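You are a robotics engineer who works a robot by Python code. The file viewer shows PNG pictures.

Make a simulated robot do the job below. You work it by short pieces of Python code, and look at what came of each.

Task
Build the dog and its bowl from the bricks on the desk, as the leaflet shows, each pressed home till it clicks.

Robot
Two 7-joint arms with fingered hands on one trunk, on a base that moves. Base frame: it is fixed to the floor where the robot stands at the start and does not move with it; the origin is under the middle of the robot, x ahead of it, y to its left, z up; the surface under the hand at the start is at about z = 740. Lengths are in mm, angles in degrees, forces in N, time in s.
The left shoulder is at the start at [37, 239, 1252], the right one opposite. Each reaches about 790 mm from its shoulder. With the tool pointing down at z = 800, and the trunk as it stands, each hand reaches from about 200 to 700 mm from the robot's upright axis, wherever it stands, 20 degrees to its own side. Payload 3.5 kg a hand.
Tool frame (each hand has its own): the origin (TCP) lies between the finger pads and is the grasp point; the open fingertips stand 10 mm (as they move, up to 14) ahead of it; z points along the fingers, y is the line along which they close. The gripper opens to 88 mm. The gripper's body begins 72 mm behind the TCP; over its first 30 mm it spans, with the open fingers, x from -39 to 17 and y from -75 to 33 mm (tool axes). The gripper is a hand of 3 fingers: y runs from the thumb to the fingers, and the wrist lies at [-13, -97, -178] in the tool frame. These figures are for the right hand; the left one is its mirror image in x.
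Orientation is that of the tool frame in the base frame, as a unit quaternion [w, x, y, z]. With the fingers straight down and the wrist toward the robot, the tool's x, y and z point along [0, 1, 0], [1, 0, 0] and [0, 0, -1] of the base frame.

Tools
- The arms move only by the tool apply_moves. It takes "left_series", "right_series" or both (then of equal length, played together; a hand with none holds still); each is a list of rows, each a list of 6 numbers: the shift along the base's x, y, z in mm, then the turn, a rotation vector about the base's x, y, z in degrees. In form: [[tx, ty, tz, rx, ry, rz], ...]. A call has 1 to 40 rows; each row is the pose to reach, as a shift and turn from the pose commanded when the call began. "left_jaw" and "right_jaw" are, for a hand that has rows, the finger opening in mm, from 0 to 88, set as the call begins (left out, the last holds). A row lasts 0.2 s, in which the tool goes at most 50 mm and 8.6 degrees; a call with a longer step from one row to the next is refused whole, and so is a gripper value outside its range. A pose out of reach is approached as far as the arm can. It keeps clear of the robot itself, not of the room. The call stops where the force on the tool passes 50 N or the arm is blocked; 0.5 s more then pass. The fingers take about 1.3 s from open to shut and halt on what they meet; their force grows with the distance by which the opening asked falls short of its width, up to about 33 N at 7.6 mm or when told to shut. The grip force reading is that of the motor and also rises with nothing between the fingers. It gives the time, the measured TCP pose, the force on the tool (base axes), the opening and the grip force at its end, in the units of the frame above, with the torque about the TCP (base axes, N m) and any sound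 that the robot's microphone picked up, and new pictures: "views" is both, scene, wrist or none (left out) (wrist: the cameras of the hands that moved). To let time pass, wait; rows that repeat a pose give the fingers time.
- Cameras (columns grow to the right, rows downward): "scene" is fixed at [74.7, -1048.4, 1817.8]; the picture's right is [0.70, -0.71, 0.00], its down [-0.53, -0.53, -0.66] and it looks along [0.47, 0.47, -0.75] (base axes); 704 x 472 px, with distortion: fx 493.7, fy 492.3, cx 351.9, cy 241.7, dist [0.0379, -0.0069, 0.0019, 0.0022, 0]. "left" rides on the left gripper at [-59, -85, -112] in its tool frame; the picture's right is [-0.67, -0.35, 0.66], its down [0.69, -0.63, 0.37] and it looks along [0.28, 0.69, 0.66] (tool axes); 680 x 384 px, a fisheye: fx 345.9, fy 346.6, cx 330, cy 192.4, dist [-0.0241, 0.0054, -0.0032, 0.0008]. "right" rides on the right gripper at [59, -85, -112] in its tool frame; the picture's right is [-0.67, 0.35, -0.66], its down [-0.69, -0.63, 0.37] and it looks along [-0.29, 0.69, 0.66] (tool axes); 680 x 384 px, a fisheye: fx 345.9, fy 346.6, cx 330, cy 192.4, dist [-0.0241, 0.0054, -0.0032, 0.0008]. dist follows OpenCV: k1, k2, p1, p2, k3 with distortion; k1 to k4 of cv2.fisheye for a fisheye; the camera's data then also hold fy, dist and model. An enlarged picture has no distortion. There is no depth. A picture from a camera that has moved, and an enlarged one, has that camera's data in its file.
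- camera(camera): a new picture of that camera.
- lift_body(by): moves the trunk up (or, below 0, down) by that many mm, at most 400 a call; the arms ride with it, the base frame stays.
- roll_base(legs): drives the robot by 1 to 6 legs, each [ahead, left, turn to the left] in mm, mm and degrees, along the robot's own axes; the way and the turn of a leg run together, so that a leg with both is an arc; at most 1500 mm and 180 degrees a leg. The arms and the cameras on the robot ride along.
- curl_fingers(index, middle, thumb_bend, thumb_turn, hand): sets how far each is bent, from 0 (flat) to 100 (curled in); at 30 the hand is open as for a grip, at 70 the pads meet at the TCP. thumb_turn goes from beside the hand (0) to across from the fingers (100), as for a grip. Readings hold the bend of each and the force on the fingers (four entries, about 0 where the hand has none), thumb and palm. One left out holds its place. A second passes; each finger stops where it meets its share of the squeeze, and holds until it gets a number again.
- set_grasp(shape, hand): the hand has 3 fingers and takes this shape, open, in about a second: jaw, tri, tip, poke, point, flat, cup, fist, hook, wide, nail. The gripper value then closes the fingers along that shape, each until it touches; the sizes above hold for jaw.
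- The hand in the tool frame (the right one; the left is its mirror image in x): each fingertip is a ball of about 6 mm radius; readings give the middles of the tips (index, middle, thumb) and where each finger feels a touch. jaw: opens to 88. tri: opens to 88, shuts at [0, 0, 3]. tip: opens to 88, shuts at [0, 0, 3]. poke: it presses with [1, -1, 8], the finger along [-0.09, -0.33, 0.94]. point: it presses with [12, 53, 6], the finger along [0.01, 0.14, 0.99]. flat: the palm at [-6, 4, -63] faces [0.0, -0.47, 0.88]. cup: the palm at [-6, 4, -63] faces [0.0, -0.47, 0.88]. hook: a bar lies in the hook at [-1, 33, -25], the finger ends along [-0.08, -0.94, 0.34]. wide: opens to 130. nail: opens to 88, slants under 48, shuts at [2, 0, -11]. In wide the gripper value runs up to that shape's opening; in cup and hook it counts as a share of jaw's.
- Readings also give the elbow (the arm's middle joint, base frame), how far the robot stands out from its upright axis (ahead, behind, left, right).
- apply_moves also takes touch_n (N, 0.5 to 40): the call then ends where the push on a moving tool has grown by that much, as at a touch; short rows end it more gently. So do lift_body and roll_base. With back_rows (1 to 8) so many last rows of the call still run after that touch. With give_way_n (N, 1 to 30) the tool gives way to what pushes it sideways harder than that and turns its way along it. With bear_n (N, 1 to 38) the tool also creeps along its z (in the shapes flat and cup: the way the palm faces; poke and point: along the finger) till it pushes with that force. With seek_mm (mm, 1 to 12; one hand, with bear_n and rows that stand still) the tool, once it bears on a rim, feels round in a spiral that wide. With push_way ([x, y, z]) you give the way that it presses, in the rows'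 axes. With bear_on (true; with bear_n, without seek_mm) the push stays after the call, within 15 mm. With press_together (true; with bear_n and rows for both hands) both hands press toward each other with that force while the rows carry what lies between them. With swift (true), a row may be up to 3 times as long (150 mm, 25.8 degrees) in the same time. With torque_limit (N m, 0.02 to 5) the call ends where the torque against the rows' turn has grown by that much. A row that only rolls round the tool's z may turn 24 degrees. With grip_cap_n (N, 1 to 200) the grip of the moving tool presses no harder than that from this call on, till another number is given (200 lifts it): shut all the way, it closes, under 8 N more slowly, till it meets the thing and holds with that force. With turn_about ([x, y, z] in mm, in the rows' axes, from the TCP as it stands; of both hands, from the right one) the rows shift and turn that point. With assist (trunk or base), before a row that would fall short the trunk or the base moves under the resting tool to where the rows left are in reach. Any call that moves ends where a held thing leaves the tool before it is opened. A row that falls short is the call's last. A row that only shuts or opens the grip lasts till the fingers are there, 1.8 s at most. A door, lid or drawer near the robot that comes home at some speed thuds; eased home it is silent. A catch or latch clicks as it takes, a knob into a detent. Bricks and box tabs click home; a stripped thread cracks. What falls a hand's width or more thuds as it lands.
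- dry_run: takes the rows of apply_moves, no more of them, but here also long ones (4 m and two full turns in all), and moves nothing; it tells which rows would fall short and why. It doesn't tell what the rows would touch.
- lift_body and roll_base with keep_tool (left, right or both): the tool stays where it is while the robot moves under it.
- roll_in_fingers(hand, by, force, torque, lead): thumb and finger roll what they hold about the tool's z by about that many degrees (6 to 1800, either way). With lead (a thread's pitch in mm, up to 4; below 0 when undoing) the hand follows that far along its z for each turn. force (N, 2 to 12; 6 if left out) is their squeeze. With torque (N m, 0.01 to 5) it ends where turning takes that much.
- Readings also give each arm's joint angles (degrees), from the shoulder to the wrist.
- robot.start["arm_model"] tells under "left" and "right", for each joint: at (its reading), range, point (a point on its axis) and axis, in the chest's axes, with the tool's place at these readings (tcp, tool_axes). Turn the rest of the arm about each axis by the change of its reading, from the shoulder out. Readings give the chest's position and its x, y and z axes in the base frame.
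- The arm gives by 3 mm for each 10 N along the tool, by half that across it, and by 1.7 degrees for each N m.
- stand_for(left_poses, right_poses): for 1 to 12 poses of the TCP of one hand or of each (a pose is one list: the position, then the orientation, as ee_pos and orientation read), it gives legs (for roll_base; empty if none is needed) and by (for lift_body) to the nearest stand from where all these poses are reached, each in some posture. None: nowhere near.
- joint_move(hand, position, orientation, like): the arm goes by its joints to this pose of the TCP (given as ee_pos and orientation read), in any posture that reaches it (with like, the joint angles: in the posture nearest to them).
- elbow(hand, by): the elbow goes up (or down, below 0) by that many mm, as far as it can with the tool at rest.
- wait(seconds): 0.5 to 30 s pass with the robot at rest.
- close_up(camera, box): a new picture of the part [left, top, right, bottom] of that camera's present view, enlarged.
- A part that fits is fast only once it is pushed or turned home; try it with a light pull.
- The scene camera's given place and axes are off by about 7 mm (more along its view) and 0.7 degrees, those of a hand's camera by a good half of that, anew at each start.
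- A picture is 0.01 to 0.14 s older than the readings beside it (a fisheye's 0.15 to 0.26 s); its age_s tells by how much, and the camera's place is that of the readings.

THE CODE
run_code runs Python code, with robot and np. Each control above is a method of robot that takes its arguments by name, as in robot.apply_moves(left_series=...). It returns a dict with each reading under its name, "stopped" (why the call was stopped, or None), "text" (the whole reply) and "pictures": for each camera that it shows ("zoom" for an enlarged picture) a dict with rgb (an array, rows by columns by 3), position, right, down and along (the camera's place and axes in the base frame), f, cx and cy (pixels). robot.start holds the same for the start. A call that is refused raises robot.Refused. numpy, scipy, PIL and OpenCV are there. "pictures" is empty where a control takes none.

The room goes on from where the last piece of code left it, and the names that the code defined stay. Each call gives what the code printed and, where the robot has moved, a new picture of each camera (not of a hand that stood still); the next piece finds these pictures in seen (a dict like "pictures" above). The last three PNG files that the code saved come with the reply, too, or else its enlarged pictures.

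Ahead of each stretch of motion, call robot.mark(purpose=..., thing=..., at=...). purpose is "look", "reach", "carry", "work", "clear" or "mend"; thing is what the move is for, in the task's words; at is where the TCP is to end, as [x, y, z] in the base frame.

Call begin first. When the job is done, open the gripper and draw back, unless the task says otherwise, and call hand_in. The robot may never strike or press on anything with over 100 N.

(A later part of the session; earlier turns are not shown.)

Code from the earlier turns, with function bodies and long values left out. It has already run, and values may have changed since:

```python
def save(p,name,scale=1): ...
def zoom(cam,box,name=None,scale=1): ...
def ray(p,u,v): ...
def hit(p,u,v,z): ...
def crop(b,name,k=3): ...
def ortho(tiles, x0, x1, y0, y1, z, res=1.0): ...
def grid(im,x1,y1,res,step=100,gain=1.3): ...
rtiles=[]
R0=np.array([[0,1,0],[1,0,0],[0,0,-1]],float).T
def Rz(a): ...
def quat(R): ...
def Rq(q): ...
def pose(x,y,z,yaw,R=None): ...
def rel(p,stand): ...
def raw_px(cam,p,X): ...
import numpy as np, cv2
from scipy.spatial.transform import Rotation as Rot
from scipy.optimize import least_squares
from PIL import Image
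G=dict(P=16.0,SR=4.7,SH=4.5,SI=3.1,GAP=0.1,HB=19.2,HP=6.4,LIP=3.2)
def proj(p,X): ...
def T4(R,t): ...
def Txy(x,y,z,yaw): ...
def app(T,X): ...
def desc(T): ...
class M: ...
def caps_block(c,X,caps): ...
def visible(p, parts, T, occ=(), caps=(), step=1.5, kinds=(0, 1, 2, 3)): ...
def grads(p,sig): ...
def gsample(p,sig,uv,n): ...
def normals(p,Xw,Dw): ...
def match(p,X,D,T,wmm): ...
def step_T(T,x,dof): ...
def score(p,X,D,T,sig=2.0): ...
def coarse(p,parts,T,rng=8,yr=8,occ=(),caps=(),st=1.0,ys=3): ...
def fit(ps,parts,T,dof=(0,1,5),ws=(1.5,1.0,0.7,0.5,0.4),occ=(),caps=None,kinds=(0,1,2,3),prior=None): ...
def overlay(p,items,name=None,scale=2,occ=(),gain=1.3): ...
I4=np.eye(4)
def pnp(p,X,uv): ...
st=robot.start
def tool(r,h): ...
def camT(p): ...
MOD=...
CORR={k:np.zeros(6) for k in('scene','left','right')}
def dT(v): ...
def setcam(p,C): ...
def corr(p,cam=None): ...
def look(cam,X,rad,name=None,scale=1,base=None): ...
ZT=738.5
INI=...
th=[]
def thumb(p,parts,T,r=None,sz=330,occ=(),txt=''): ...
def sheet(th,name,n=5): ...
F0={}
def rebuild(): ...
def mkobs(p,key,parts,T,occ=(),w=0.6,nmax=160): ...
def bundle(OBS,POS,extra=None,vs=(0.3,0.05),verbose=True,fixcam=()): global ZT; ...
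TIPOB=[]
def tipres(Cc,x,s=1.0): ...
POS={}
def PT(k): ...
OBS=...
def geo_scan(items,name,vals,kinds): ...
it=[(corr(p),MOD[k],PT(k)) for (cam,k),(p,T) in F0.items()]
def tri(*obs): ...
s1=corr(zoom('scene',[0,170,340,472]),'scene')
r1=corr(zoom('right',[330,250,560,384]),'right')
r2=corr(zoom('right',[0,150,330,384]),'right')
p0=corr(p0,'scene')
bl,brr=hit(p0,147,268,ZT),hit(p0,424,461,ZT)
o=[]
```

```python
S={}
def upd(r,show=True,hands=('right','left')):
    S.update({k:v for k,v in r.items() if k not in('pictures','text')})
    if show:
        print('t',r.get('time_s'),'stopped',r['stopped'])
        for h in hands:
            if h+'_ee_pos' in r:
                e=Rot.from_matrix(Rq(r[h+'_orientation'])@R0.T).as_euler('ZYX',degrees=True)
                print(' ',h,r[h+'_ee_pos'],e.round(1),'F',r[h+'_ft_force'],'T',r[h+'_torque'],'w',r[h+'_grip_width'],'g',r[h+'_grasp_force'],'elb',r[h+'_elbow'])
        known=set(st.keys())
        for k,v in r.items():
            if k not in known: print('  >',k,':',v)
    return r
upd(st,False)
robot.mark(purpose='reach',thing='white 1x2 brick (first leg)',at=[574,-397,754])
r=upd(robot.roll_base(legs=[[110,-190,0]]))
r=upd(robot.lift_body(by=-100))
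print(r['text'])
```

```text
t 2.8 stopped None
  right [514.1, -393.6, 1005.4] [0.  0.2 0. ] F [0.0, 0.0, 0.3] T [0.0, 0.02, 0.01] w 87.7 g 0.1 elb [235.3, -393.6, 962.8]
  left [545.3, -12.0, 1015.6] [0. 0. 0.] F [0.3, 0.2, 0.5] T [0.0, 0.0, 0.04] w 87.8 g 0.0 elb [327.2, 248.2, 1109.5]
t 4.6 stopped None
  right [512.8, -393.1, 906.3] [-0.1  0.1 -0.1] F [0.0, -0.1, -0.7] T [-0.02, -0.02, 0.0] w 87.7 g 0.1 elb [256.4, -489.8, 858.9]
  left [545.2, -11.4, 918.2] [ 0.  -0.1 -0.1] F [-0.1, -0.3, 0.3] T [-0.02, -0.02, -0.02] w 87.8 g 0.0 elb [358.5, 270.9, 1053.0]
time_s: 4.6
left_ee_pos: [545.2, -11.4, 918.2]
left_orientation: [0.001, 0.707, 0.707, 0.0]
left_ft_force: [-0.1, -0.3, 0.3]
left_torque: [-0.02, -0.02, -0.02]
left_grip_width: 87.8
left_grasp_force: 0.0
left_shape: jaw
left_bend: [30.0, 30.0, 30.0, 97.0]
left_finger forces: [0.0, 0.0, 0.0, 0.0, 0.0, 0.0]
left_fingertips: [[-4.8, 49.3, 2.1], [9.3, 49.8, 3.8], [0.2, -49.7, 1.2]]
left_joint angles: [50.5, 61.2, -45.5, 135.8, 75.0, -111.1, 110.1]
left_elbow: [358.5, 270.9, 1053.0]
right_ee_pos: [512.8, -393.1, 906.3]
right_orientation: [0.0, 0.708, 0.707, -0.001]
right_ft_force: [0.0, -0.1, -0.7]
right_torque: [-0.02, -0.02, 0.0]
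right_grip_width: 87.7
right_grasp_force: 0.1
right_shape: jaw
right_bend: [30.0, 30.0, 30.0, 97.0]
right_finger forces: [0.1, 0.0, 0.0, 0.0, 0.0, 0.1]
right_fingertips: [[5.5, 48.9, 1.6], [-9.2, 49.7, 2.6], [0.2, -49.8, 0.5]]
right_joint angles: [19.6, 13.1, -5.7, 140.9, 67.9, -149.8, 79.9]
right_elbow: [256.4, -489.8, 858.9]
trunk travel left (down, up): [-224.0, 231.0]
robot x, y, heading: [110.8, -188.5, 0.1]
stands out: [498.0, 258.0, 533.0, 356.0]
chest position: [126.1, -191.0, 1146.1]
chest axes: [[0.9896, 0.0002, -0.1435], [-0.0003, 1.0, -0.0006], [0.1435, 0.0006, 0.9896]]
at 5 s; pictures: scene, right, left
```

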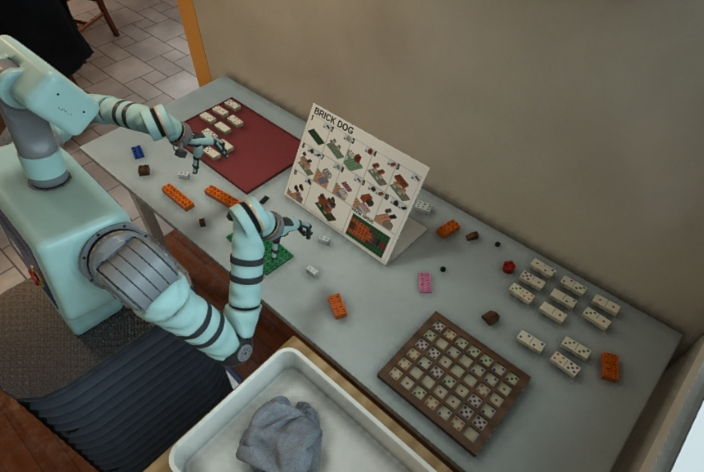

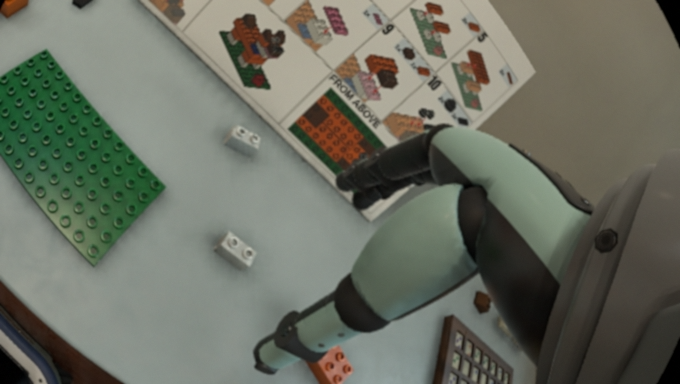

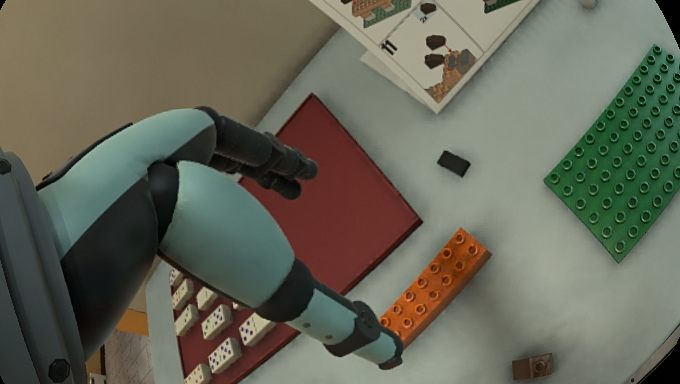

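```python
tl=[]
for x in range(70,330,80):
    for y in range(60,260,54):
        tl.append(corr(zoom('scene',[x,y,x+100,y+67]),'scene'))
o=ortho(tl,330,1080,-250,650,ZT+5,0.7)
Image.fromarray(grid(o,1080,650,0.7)).save('a.png')
tl=[]
for x in range(130,520,110):
    for y in range(0,200,80):
        tl.append(corr(zoom('left',[x,y,x+130,y+100]),'left'))
o=ortho(tl,600,1100,-600,300,ZT+5,0.7)
Image.fromarray(grid(o,1100,300,0.7)).save('b.png')
for h in('right','left'): print(np.round(np.linalg.inv(tool(S,h))@camT(seen[h]),3))
```

```text
[[  -0.67    -0.686   -0.284   59.823]
 [   0.348   -0.628    0.695  -83.244]
 [  -0.656    0.367    0.66  -112.967]
 [   0.       0.       0.       1.   ]]
[[  -0.67     0.685    0.286  -58.058]
 [  -0.349   -0.63     0.694  -86.942]
 [   0.655    0.365    0.661 -111.541]
 [   0.       0.       0.       1.   ]]
at 5 s; pictures: a.png, b.png
```

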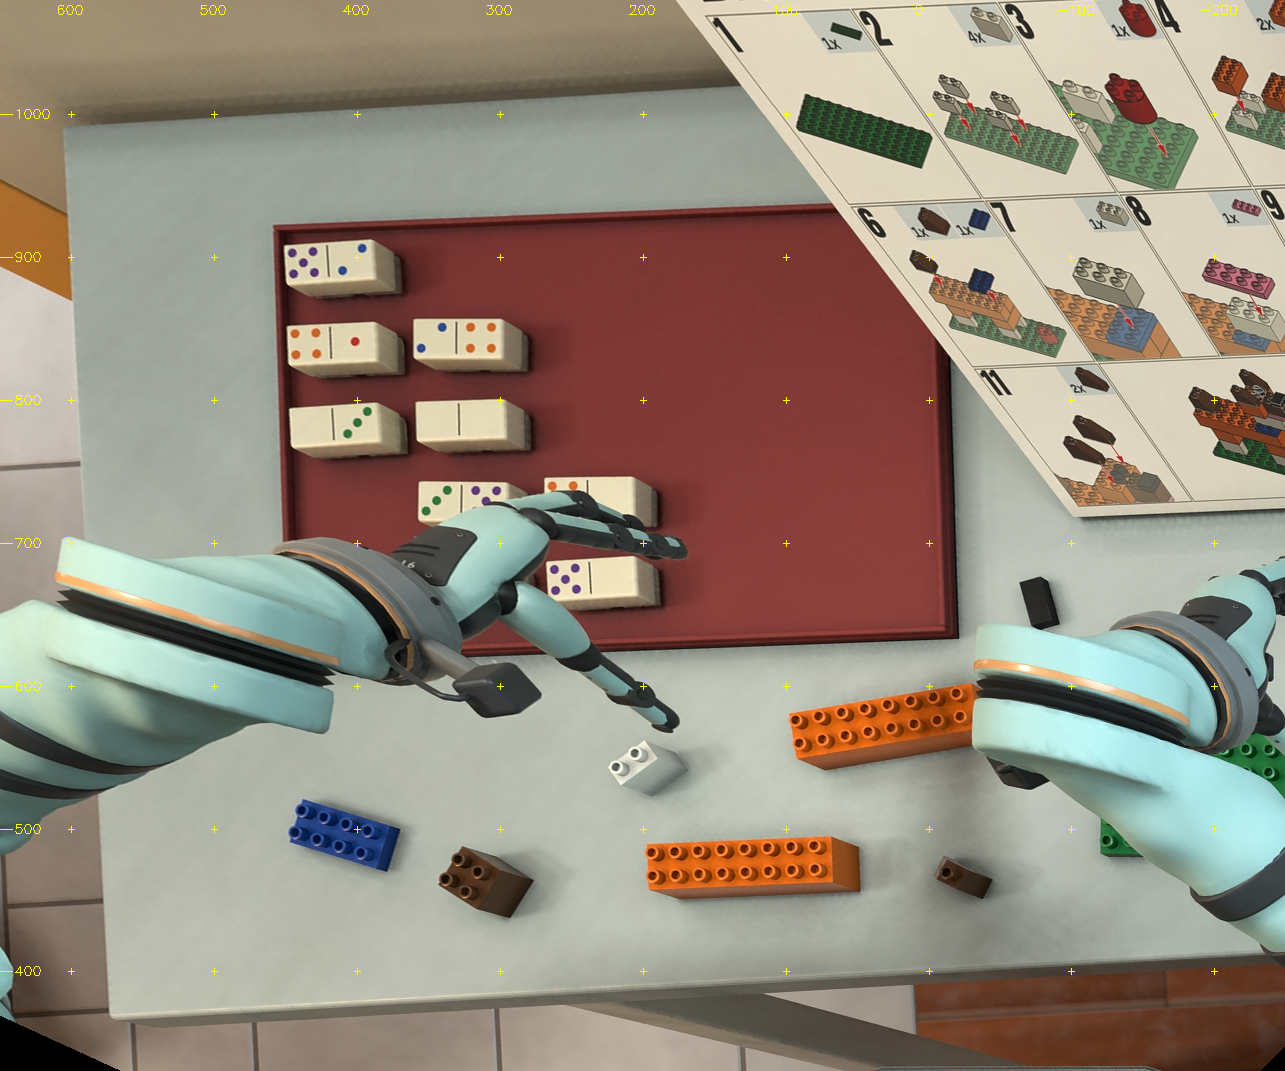

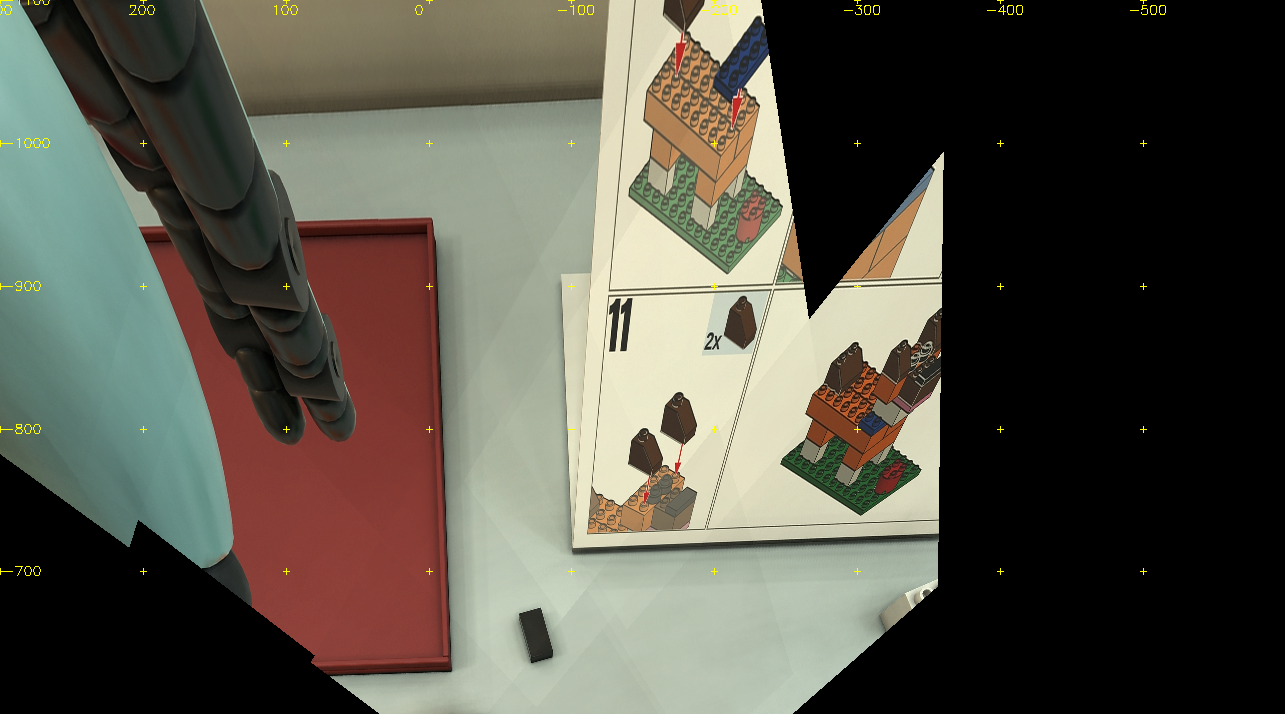

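```python
s3=corr(zoom('scene',[130,250,430,450],'a.png',2),'scene')
r4=corr(zoom('right',[150,280,450,384],'b.png',2),'right')
o=ortho([corr(t,'right') for t in rtiles]+[r2,r1],50,500,-900,-400,865,0.6)
o2=ortho([s1],50,500,-900,-400,865,0.6)
Image.fromarray(np.hstack([grid(o,500,-400,0.6,50),grid(o2,500,-400,0.6,50)])).save('c.png')
```

```text
at 5 s; pictures: a.png, b.png, c.png
```

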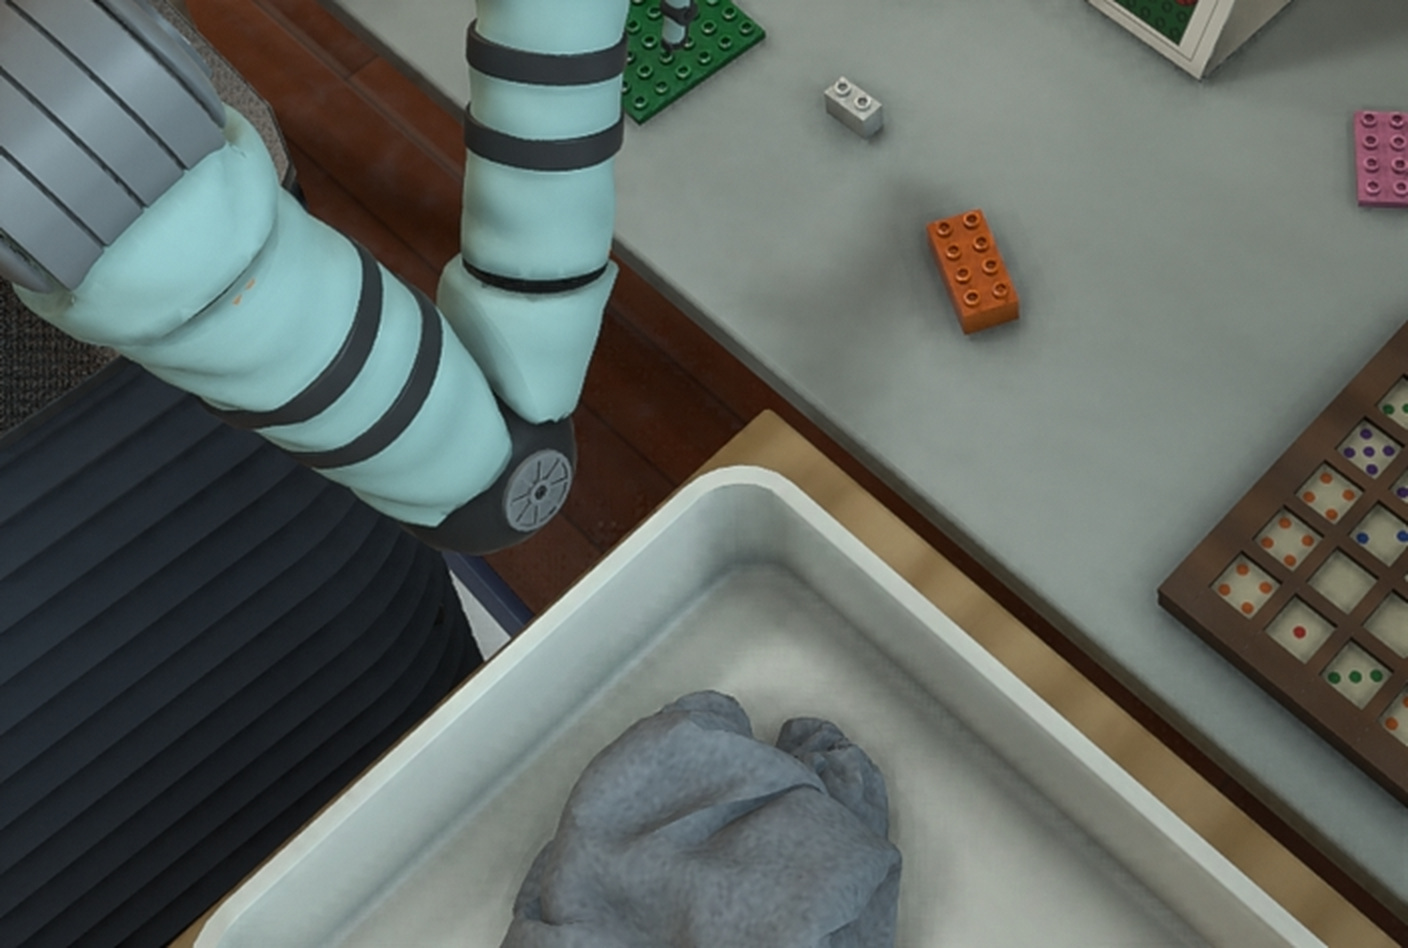

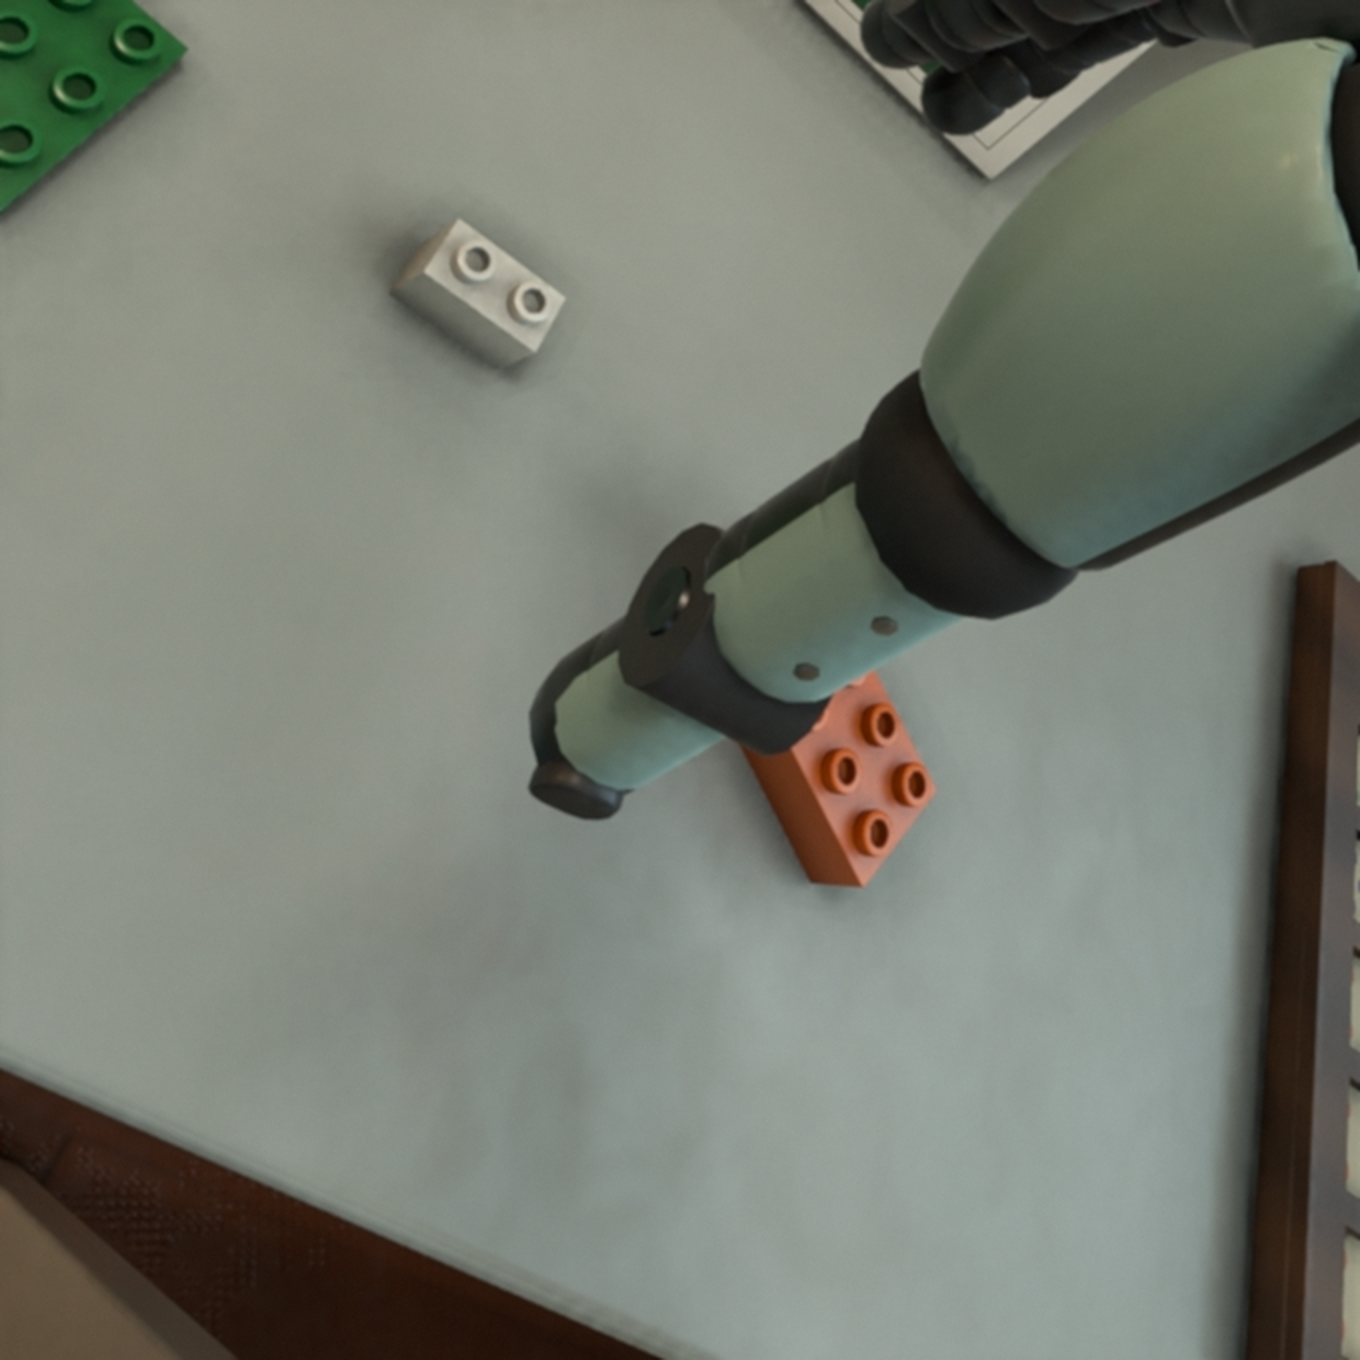

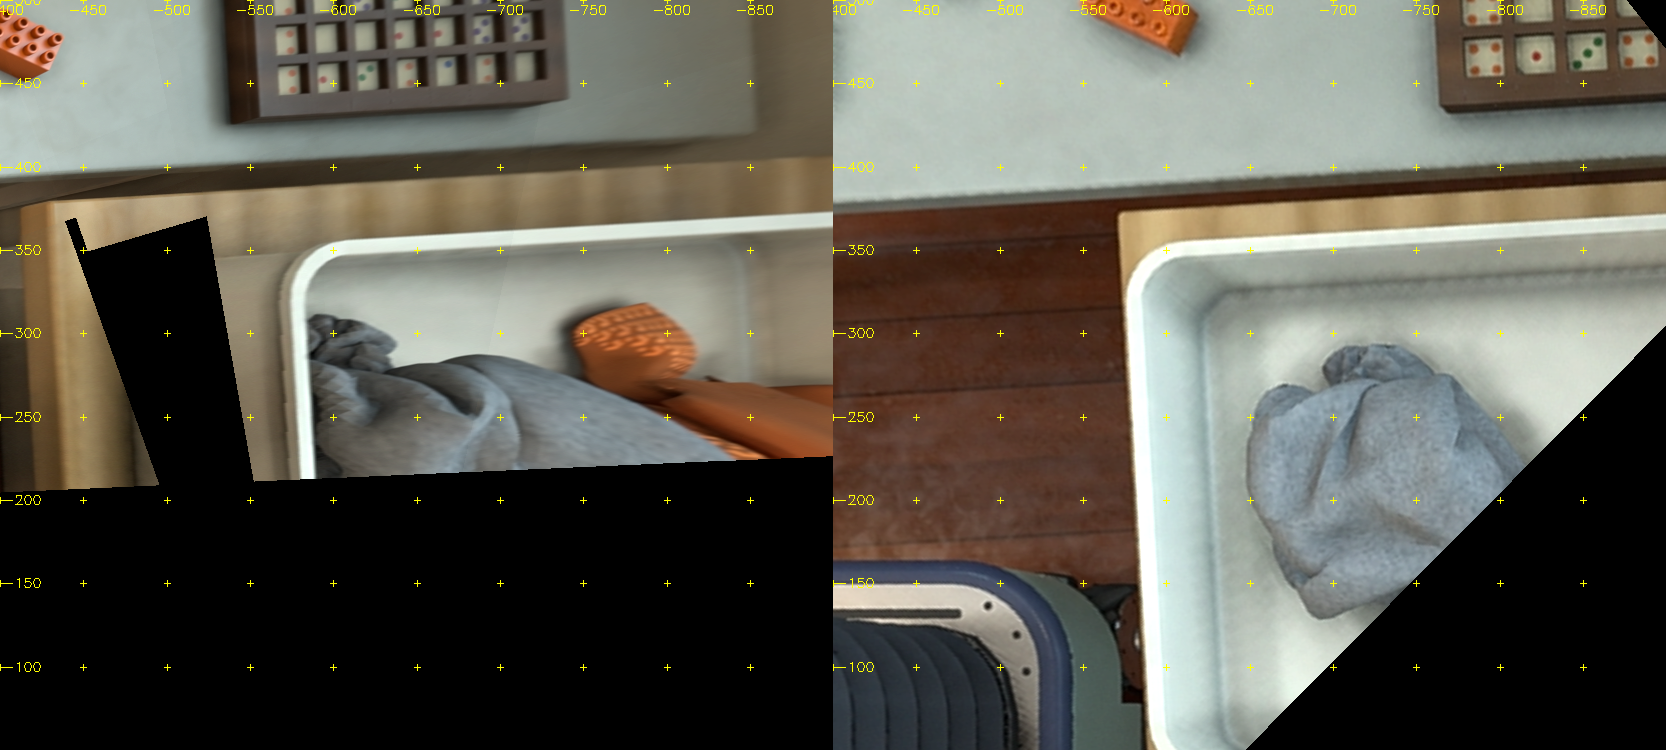

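```python
from scipy.spatial.transform import Slerp
from scipy.interpolate import CubicSpline
CAMNOM={'right':T4(np.array([[-0.67,-0.6855,-0.2855],[0.3485,-0.6295,0.6945],[-0.6555,0.3655,0.6605]]),[59,-85,-112.]),
        'left':T4(np.array([[-0.67,0.6855,0.2855],[-0.3485,-0.6295,0.6945],[0.6555,0.3655,0.6605]]),[-59,-85,-112.])}
for h in CAMNOM:
    U,_,V=np.linalg.svd(CAMNOM[h][:3,:3]);CAMNOM[h][:3,:3]=U@V
def TP(x,y,z,yaw,lean=None):
    R=Rz(yaw)@R0
    if lean is not None: R=R@Rot.from_rotvec(np.radians(lean)).as_matrix()
    return T4(R,[x,y,z])
def cur(h): return tool(S,h)
def path(T0,wps,v=40,w=7.0,nmin=2,rnd=0.35):
    # smooth path through corner-rounded waypoints -> rows relative to T0
    Ts=[T0]+list(wps);P=[];Q=[]
    for a,b in zip(Ts[:-1],Ts[1:]):
        rv=Rot.from_matrix(b[:3,:3]@a[:3,:3].T).as_rotvec()
        n=max(2,int(max(np.linalg.norm(b[:3,3]-a[:3,3]),np.degrees(np.linalg.norm(rv))*v/w)))
        for t in np.arange(n)/n:
            P.append(a[:3,3]+t*(b[:3,3]-a[:3,3]));Q.append((Rot.from_rotvec(rv*t)*Rot.from_matrix(a[:3,:3]@T0[:3,:3].T)).as_rotvec(degrees=True))
    P.append(Ts[-1][:3,3]);Q.append(Rot.from_matrix(Ts[-1][:3,:3]@T0[:3,:3].T).as_rotvec(degrees=True))
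    A=np.c_[np.array(P)-T0[:3,3],np.array(Q)]
    if len(wps)>1:
        k=int(min(14,len(A)//6))
        if k>0:
            B=np.vstack([2*A[0]-A[k:0:-1],A,2*A[-1]-A[-2:-k-2:-1]]);A=np.stack([np.convolve(B[:,i],np.ones(2*k+1)/(2*k+1),'valid') for i in range(6)],1)
    Lh=len(A)-1
    n=max(nmin,int(np.ceil(Lh/v+1.2)))
    for n in range(n,60):
        t=(np.arange(n)+.5)/n;sp=np.minimum(1,np.minimum(t,1-t)*n/1.7);u=np.cumsum(sp)/sp.sum()*Lh
        rows=np.stack([np.interp(u,np.arange(len(A)),A[:,i]) for i in range(6)],1)
        d=np.diff(np.vstack([np.zeros(6),rows]),axis=0)
        if np.linalg.norm(d[:,:3],axis=1).max()<=min(49,v*1.15) and np.linalg.norm(d[:,3:],axis=1).max()<=8.4: break
    return np.round(rows,3).tolist()
def go(h,wps,jaw=None,v=40,dry=True,T0=None,hold=0,**kw):
    if isinstance(wps,np.ndarray): wps=[wps]
    rows=path(cur(h) if T0 is None else T0,wps,v);rows+=[rows[-1]]*hold
    if dry:
        d=robot.dry_run(**{h+'_series':rows})
        if 'every row is in reach' not in d['text']: print('DRY',d['text']);raise RuntimeError('out of reach')
    a={h+'_series':rows};a.update(kw)
    if jaw is not None: a[h+'_jaw']=jaw
    return upd(robot.apply_moves(**a),hands=(h,))
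def rows_(h,rows,jaw=None,**kw):
    a={h+'_series':[list(map(float,r))+[0.]*(6-len(r)) for r in rows]};a.update(kw)
    if jaw is not None: a[h+'_jaw']=jaw
    return upd(robot.apply_moves(**a),hands=(h,))
VIEW=[0]
def fcaps(h,Tt):
    tips=np.array(S[h+'_fingertips']);c=[];sx=1 if h=='right' else -1
    for t,b_,r0,r1 in((tips[0],[8*sx,48,-45],7,10),(tips[1],[-12*sx,48,-45],7,10),(tips[2],[-3*sx,-45,-65],7.5,15)):
        for u in np.linspace(0,1,12): c.append((app(Tt,t+u*(np.array(b_)-t)),r0+u*(r1-r0)))
    return c
def see(h,X,rad):
    p=look(h,X,rad);p['view']=f"{h}{S['time_s']}"
    if h!='scene': p['tool']=p['C0']@np.linalg.inv(CAMNOM[h]);p['caps']=fcaps(h,p['tool'])
    return p
def locate(h,k,rng=4,yr=4,add=True,rad=None,dof=(0,1,5),occ=()):
    m=MOD[k];p=see(h,app(PT(k),[0,0,8]),rad or max(np.hypot(m.a,m.b)*1.3+12,45 if h!='scene' else 150))
    T=coarse(p,[(m,I4)],PT(k),rng=rng,yr=yr,ys=2,caps=p.get('caps',()),occ=occ)
    T,inf=fit(p,m,T,dof=dof,occ=occ)
    print(h,k,desc(T),'d',(T[:3,3]-PT(k)[:3,3]).round(2),inf['med'],inf['used'],inf['n'])
    if add: KEEP.append((p,k));OBS.append(mkobs(p,k,m,T,occ,nmax=400 if k=='plate' else 160))
    return p,T
KEEP=[(p,k) for (cam,k),(p,T) in F0.items()]
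POS['br']=np.array([463,306,-118.]);th=[]
for h,k in(('right','plate'),('right','wA'),('right','wB'),('left','plate'),('left','tile'),('left','ear1'),('scene','blue'),('scene','L2'),('scene','wC'),('scene','br')):
    p,T=locate(h,k,rng=4 if k!='br' else 8,yr=4 if k!='br' else 10);th.append(thumb(p,MOD[k],T,txt=h+k))
sheet(th,'a.png')
V=bundle(OBS,POS,tipres,vs=(0.6,0.06));print({k:v.round(2) for k,v in V.items()})
robot.mark(purpose='reach',thing='white 1x2 brick (first leg)',at=[574,-397,755])
r=upd(robot.lift_body(by=100,keep_tool='both'))
x,y,a=POS['wA']
r=go('right',TP(x,y+1,ZT+16+35,a+90),jaw=36)
print(r['text'])
```

```text
right plate [526.77, -213.69, 738.07, -90.67, 0.0, 0.0] d [-2.61  4.11  0.  ] 0.529 3667 4500
right wA [572.65, -396.15, 738.07, -85.61, 0.0, 0.0] d [-1.5   1.06  0.  ] 0.058 259 270
right wB [674.44, -333.76, 738.07, -66.73, 0.0, 0.0] d [-0.84  2.26  0.  ] 0.063 253 264
left plate [526.42, -218.47, 738.07, -90.53, 0.0, 0.0] d [-2.95 -0.68  0.  ] 0.45 3689 4138
left tile [656.71, -74.9, 738.07, 15.56, 0.0, 0.0] d [-2.4   0.74  0.  ] 0.043 132 132
left ear1 [462.84, -21.7, 738.07, 63.35, 0.0, 0.0] d [-3.73  1.04  0.  ] 0.094 213 228
scene blue [495.71, 410.81, 738.07, -107.11, 0.0, 0.0] d [-0.68 -5.3   0.  ] 0.132 633 661
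scene L2 [470.77, 116.95, 738.07, -87.64, 0.0, 0.0] d [-0.14 -0.87  0.  ] 0.118 1228 1280
scene wC [540.08, 191.03, 738.07, -53.99, 0.0, 0.0] d [-0.33 -1.95  0.  ] 0.095 235 261
scene br [460.74, 304.14, 738.07, -122.05, 0.0, 0.0] d [-2.26 -1.86  0.  ] 0.137 373 400
scene [ -0.71  -2.62 -21.71  -0.85  -0.09  -0.18] +- [2.54 1.2  1.55 0.04 0.09 0.1 ]
left [ 3.13  6.21  7.07  0.44 -0.08  0.12] +- [0.68 0.67 1.53 0.1  0.08 0.1 ]
right [ 0.08  1.64 -1.28  0.21 -0.1   0.46] +- [0.68 0.67 1.54 0.1  0.07 0.09]
ZT 738.98 1.06 cost 499.94965906920606
{'left0': array([-0.6 ,  0.93, -0.83, -0.03,  0.03, -0.02]), 'left4.6': array([ 0.38, -1.  ,  0.94,  0.04, -0.04,  0.03]), 'right0': array([-0.56, -0.74, -1.79,  0.02, -0.06, -0.  ]), 'right4.6': array([ 0.5 ,  0.99,  1.77, -0.02,  0.05,  0.01])}
t 6.8 stopped None
  right [512.9, -393.9, 904.1] [-0.1  0.2 -0.1] F [-0.2, 1.8, -0.6] T [0.03, -0.01, -0.02] w 87.7 g 0.0 elb [189.7, -544.4, 975.6]
  left [543.8, -11.4, 914.7] [0.  0.2 0. ] F [0.1, 0.1, -1.1] T [-0.02, -0.01, -0.01] w 87.8 g 0.1 elb [308.9, 252.6, 1105.1]
t 9.0 stopped None
  right [571.2, -396.6, 792.0] [ 4.  -0.3  0.3] F [-0.9, 0.0, 0.2] T [0.02, -0.02, 0.01] w 36.2 g 0.1 elb [219.0, -546.3, 980.3]
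  > right joints allow a turn about the tool's z of : [60.0, -270.0]
time_s: 9.0
left_ee_pos: [545.8, -11.7, 916.1]
left_orientation: [0.0, 0.707, 0.707, -0.001]
left_ft_force: [0.4, -0.3, 0.2]
left_torque: [0.01, 0.0, 0.01]
left_grip_width: 87.8
left_grasp_force: 0.1
left_shape: jaw
left_bend: [30.0, 30.0, 30.0, 97.0]
left_finger forces: [0.0, 0.0, 0.0, 0.0, 0.1, 0.0]
left_fingertips: [[-4.8, 49.3, 2.1], [9.3, 49.8, 3.8], [0.2, -49.7, 1.2]]
left_joint angles: [38.0, 52.9, -54.8, 120.7, 51.2, -92.3, 98.2]
left_elbow: [312.1, 254.7, 1106.7]
right_ee_pos: [571.2, -396.6, 792.0]
right_orientation: [0.0, 0.682, 0.732, 0.004]
right_ft_force: [-0.9, 0.0, 0.2]
right_torque: [0.02, -0.02, 0.01]
right_grip_width: 36.2
right_grasp_force: 0.1
right_shape: jaw
right_bend: [54.0, 53.0, 54.0, 100.0]
right_finger forces: [0.1, 0.0, 0.1, 0.0, 0.1, 0.0]
right_fingertips: [[5.0, 24.4, 2.8], [-8.3, 23.6, 2.9], [-0.3, -24.4, 3.2]]
right_joint angles: [12.7, 25.9, -25.6, 96.4, 29.7, -70.5, 49.4]
right_elbow: [219.0, -546.3, 980.3]
right joints allow a turn about the tool's z of: [60.0, -270.0]
trunk travel left (down, up): [-324.0, 131.0]
robot x, y, heading: [110.7, -188.5, 0.1]
stands out: [516.0, 258.0, 515.0, 431.0]
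chest position: [96.2, -190.7, 1249.0]
chest axes: [[0.9988, 0.0003, -0.0484], [-0.0003, 1.0, -0.0002], [0.0484, 0.0002, 0.9988]]
at 9 s; pictures: scene, right, a.png
```

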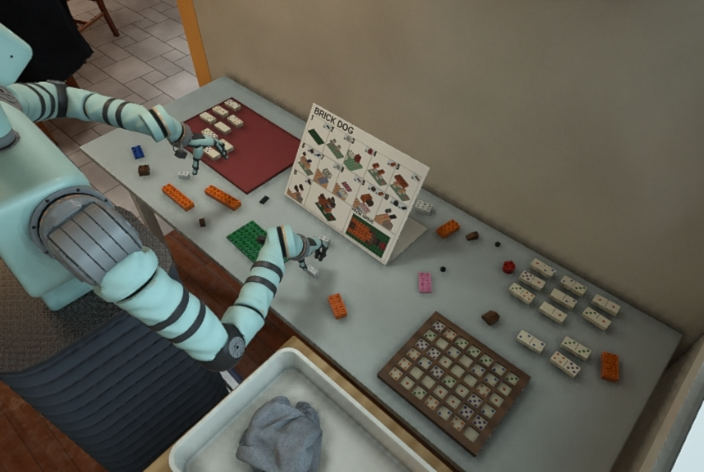

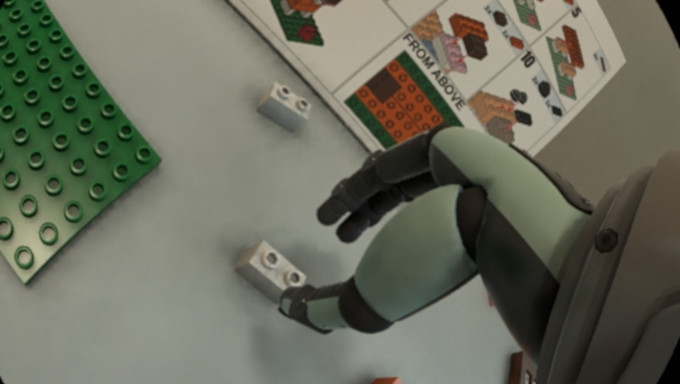

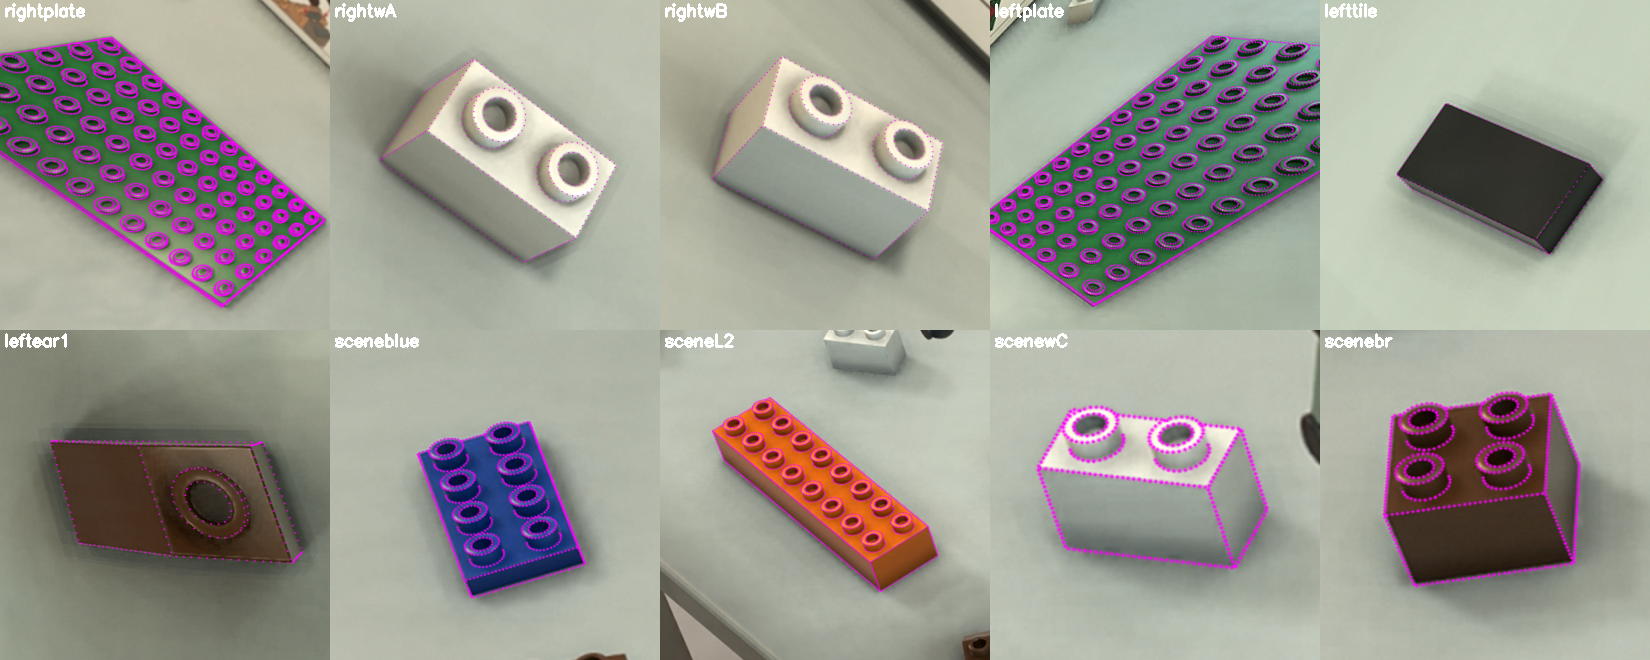

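```python
def locate(h,k,rng=4,yr=4,add=True,rad=None,dof=None,occ=(),p=None,quiet=False):
    m=MOD[k]
    if p is None: p=see(h,app(PT(k),[0,0,8]),rad or max(np.hypot(m.a,m.b)*1.3+12,45 if h!='scene' else 150))
    T=coarse(p,[(m,I4)],PT(k),rng=rng,yr=yr,ys=2,caps=p.get('caps',()),occ=occ)
    T,inf=fit(p,m,T,dof=dof or ((0,1,2,5) if h!='scene' else (0,1,5)),occ=occ,prior=[0,0,0.15,0,0,0] if k!='plate' else None,ws=(2,1.5,1,.7,.5,.4))
    if k=='plate': T,inf=fit(p,m,T,dof=range(6),occ=occ,ws=(.7,.5,.4))
    if not quiet: print(h,k,desc(T),'d',(T[:3,3]-PT(k)[:3,3]).round(2),inf['med'],inf['used'],inf['n'])
    if add:
        if (p,k) is not None and not any(q is p for q,_ in KEEP): KEEP.append((p,k))
        OBS.append(mkobs(p,k,m,T,occ,w=0.5,nmax=400 if k=='plate' else 120))
    return p,T
OBS=[]
for p,k in KEEP: locate(p['cam'],k,p=corr(p),quiet=(k!='plate'))
th=[]
for h,k in(('right','plate'),('right','wA'),('right','wB')):
    p,T=locate(h,k);th.append(thumb(p,MOD[k],T,txt=h+k,sz=500))
sheet(th,'a.png',3)
V=bundle(OBS,POS,tipres,vs=(0.9,0.08));print({k:v.round(2) for k,v in V.items()})
def toolV(p): return p['C0']@dT(CORR[p['cam']])@dT(V[p['view']])@np.linalg.inv(dT(CORR[p['cam']]))@np.linalg.inv(CAMNOM[p['cam']])
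Tt=toolV(p);print(desc(Tt),POS['wA'],POS['plate'])
print('in tool',desc(np.linalg.inv(Tt)@PT('wA')))
pp=see('right',app(Tt,[0,0,10]),45)
im=np.clip(pp['rgb']*1.5,0,255).astype(np.uint8).copy()
for t,r_ in [(t,6) for t in app(pp['tool'],S['right_fingertips'])]:
    u=(t-pp['position']);u/=np.linalg.norm(u);e1=np.cross(u,[0,0,1]);e1/=np.linalg.norm(e1);e2=np.cross(u,e1);aa=np.linspace(0,6.28,60)
    for q in proj(pp,t+r_*(np.cos(aa)[:,None]*e1+np.sin(aa)[:,None]*e2)): cv2.circle(im,(int(q[0]),int(q[1])),1,(255,0,255),-1)
Image.fromarray(im).resize((1360,1360)).save('b.png')
```

```text
right plate [528.13, -218.7, 739.71, -90.77, 0.1, -0.13] d [ 0.17 -1.53  0.74] 0.2 3985 4437
left plate [528.58, -216.95, 739.54, -90.9, -0.05, 0.15] d [0.62 0.22 0.56] 0.198 3973 4369
scene plate [525.28, -222.55, 745.66, -90.8, 0.02, -0.18] d [-2.68 -5.38  6.68] 0.132 4344 4486
right plate [526.37, -216.21, 741.31, -90.78, 0.22, -0.36] d [-1.6   0.97  2.34] 0.472 4070 4503
left plate [526.31, -215.93, 740.67, -90.91, 0.09, 0.1] d [-1.66  1.24  1.69] 0.21 3785 4118
right plate [528.97, -216.3, 740.56, -90.71, 0.04, -0.06] d [1.   0.88 1.58] 0.191 2959 3311
right wA [573.0, -396.33, 740.03, -86.12, 0.0, 0.0] d [1.04 1.42 1.05] 0.077 204 216
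right wB [675.02, -334.95, 739.97, -67.09, 0.0, 0.0] d [1.55 1.67 1.  ] 0.07 242 257
scene [  0.47  -3.18 -19.82  -0.82  -0.18  -0.31] +- [2.86 1.28 1.65 0.04 0.1  0.11]
left [ 3.55  5.7   5.92  0.25 -0.16  0.05] +- [0.72 0.7  1.72 0.12 0.09 0.11]
right [ 0.08  1.7  -1.67  0.24 -0.11  0.37] +- [0.71 0.69 1.69 0.11 0.08 0.11]
ZT 739.93 1.15 cost 416.4363337922234
{'left0': array([-0.38,  1.17, -0.92,  0.03,  0.04, -0.04]), 'left4.6': array([-0.02, -1.29,  1.13, -0.01, -0.06,  0.04]), 'right0': array([-0.25, -0.62, -1.74,  0.09, -0.08, -0.02]), 'right4.6': array([ 0.16,  0.05,  1.72, -0.04,  0.09,  0.04]), 'right9.0': array([-0.07,  1.03, -0.04, -0.05, -0.02, -0.02])}
[572.42, -396.79, 793.1, 93.98, -0.22, 179.84] [ 571.95615294 -396.96995074  -85.79899901] [ 527.72474976 -216.93104726  -90.66568839]
in tool [-0.35, -0.62, 53.17, 179.78, 0.22, 179.84]
at 9 s; pictures: a.png, b.png
```

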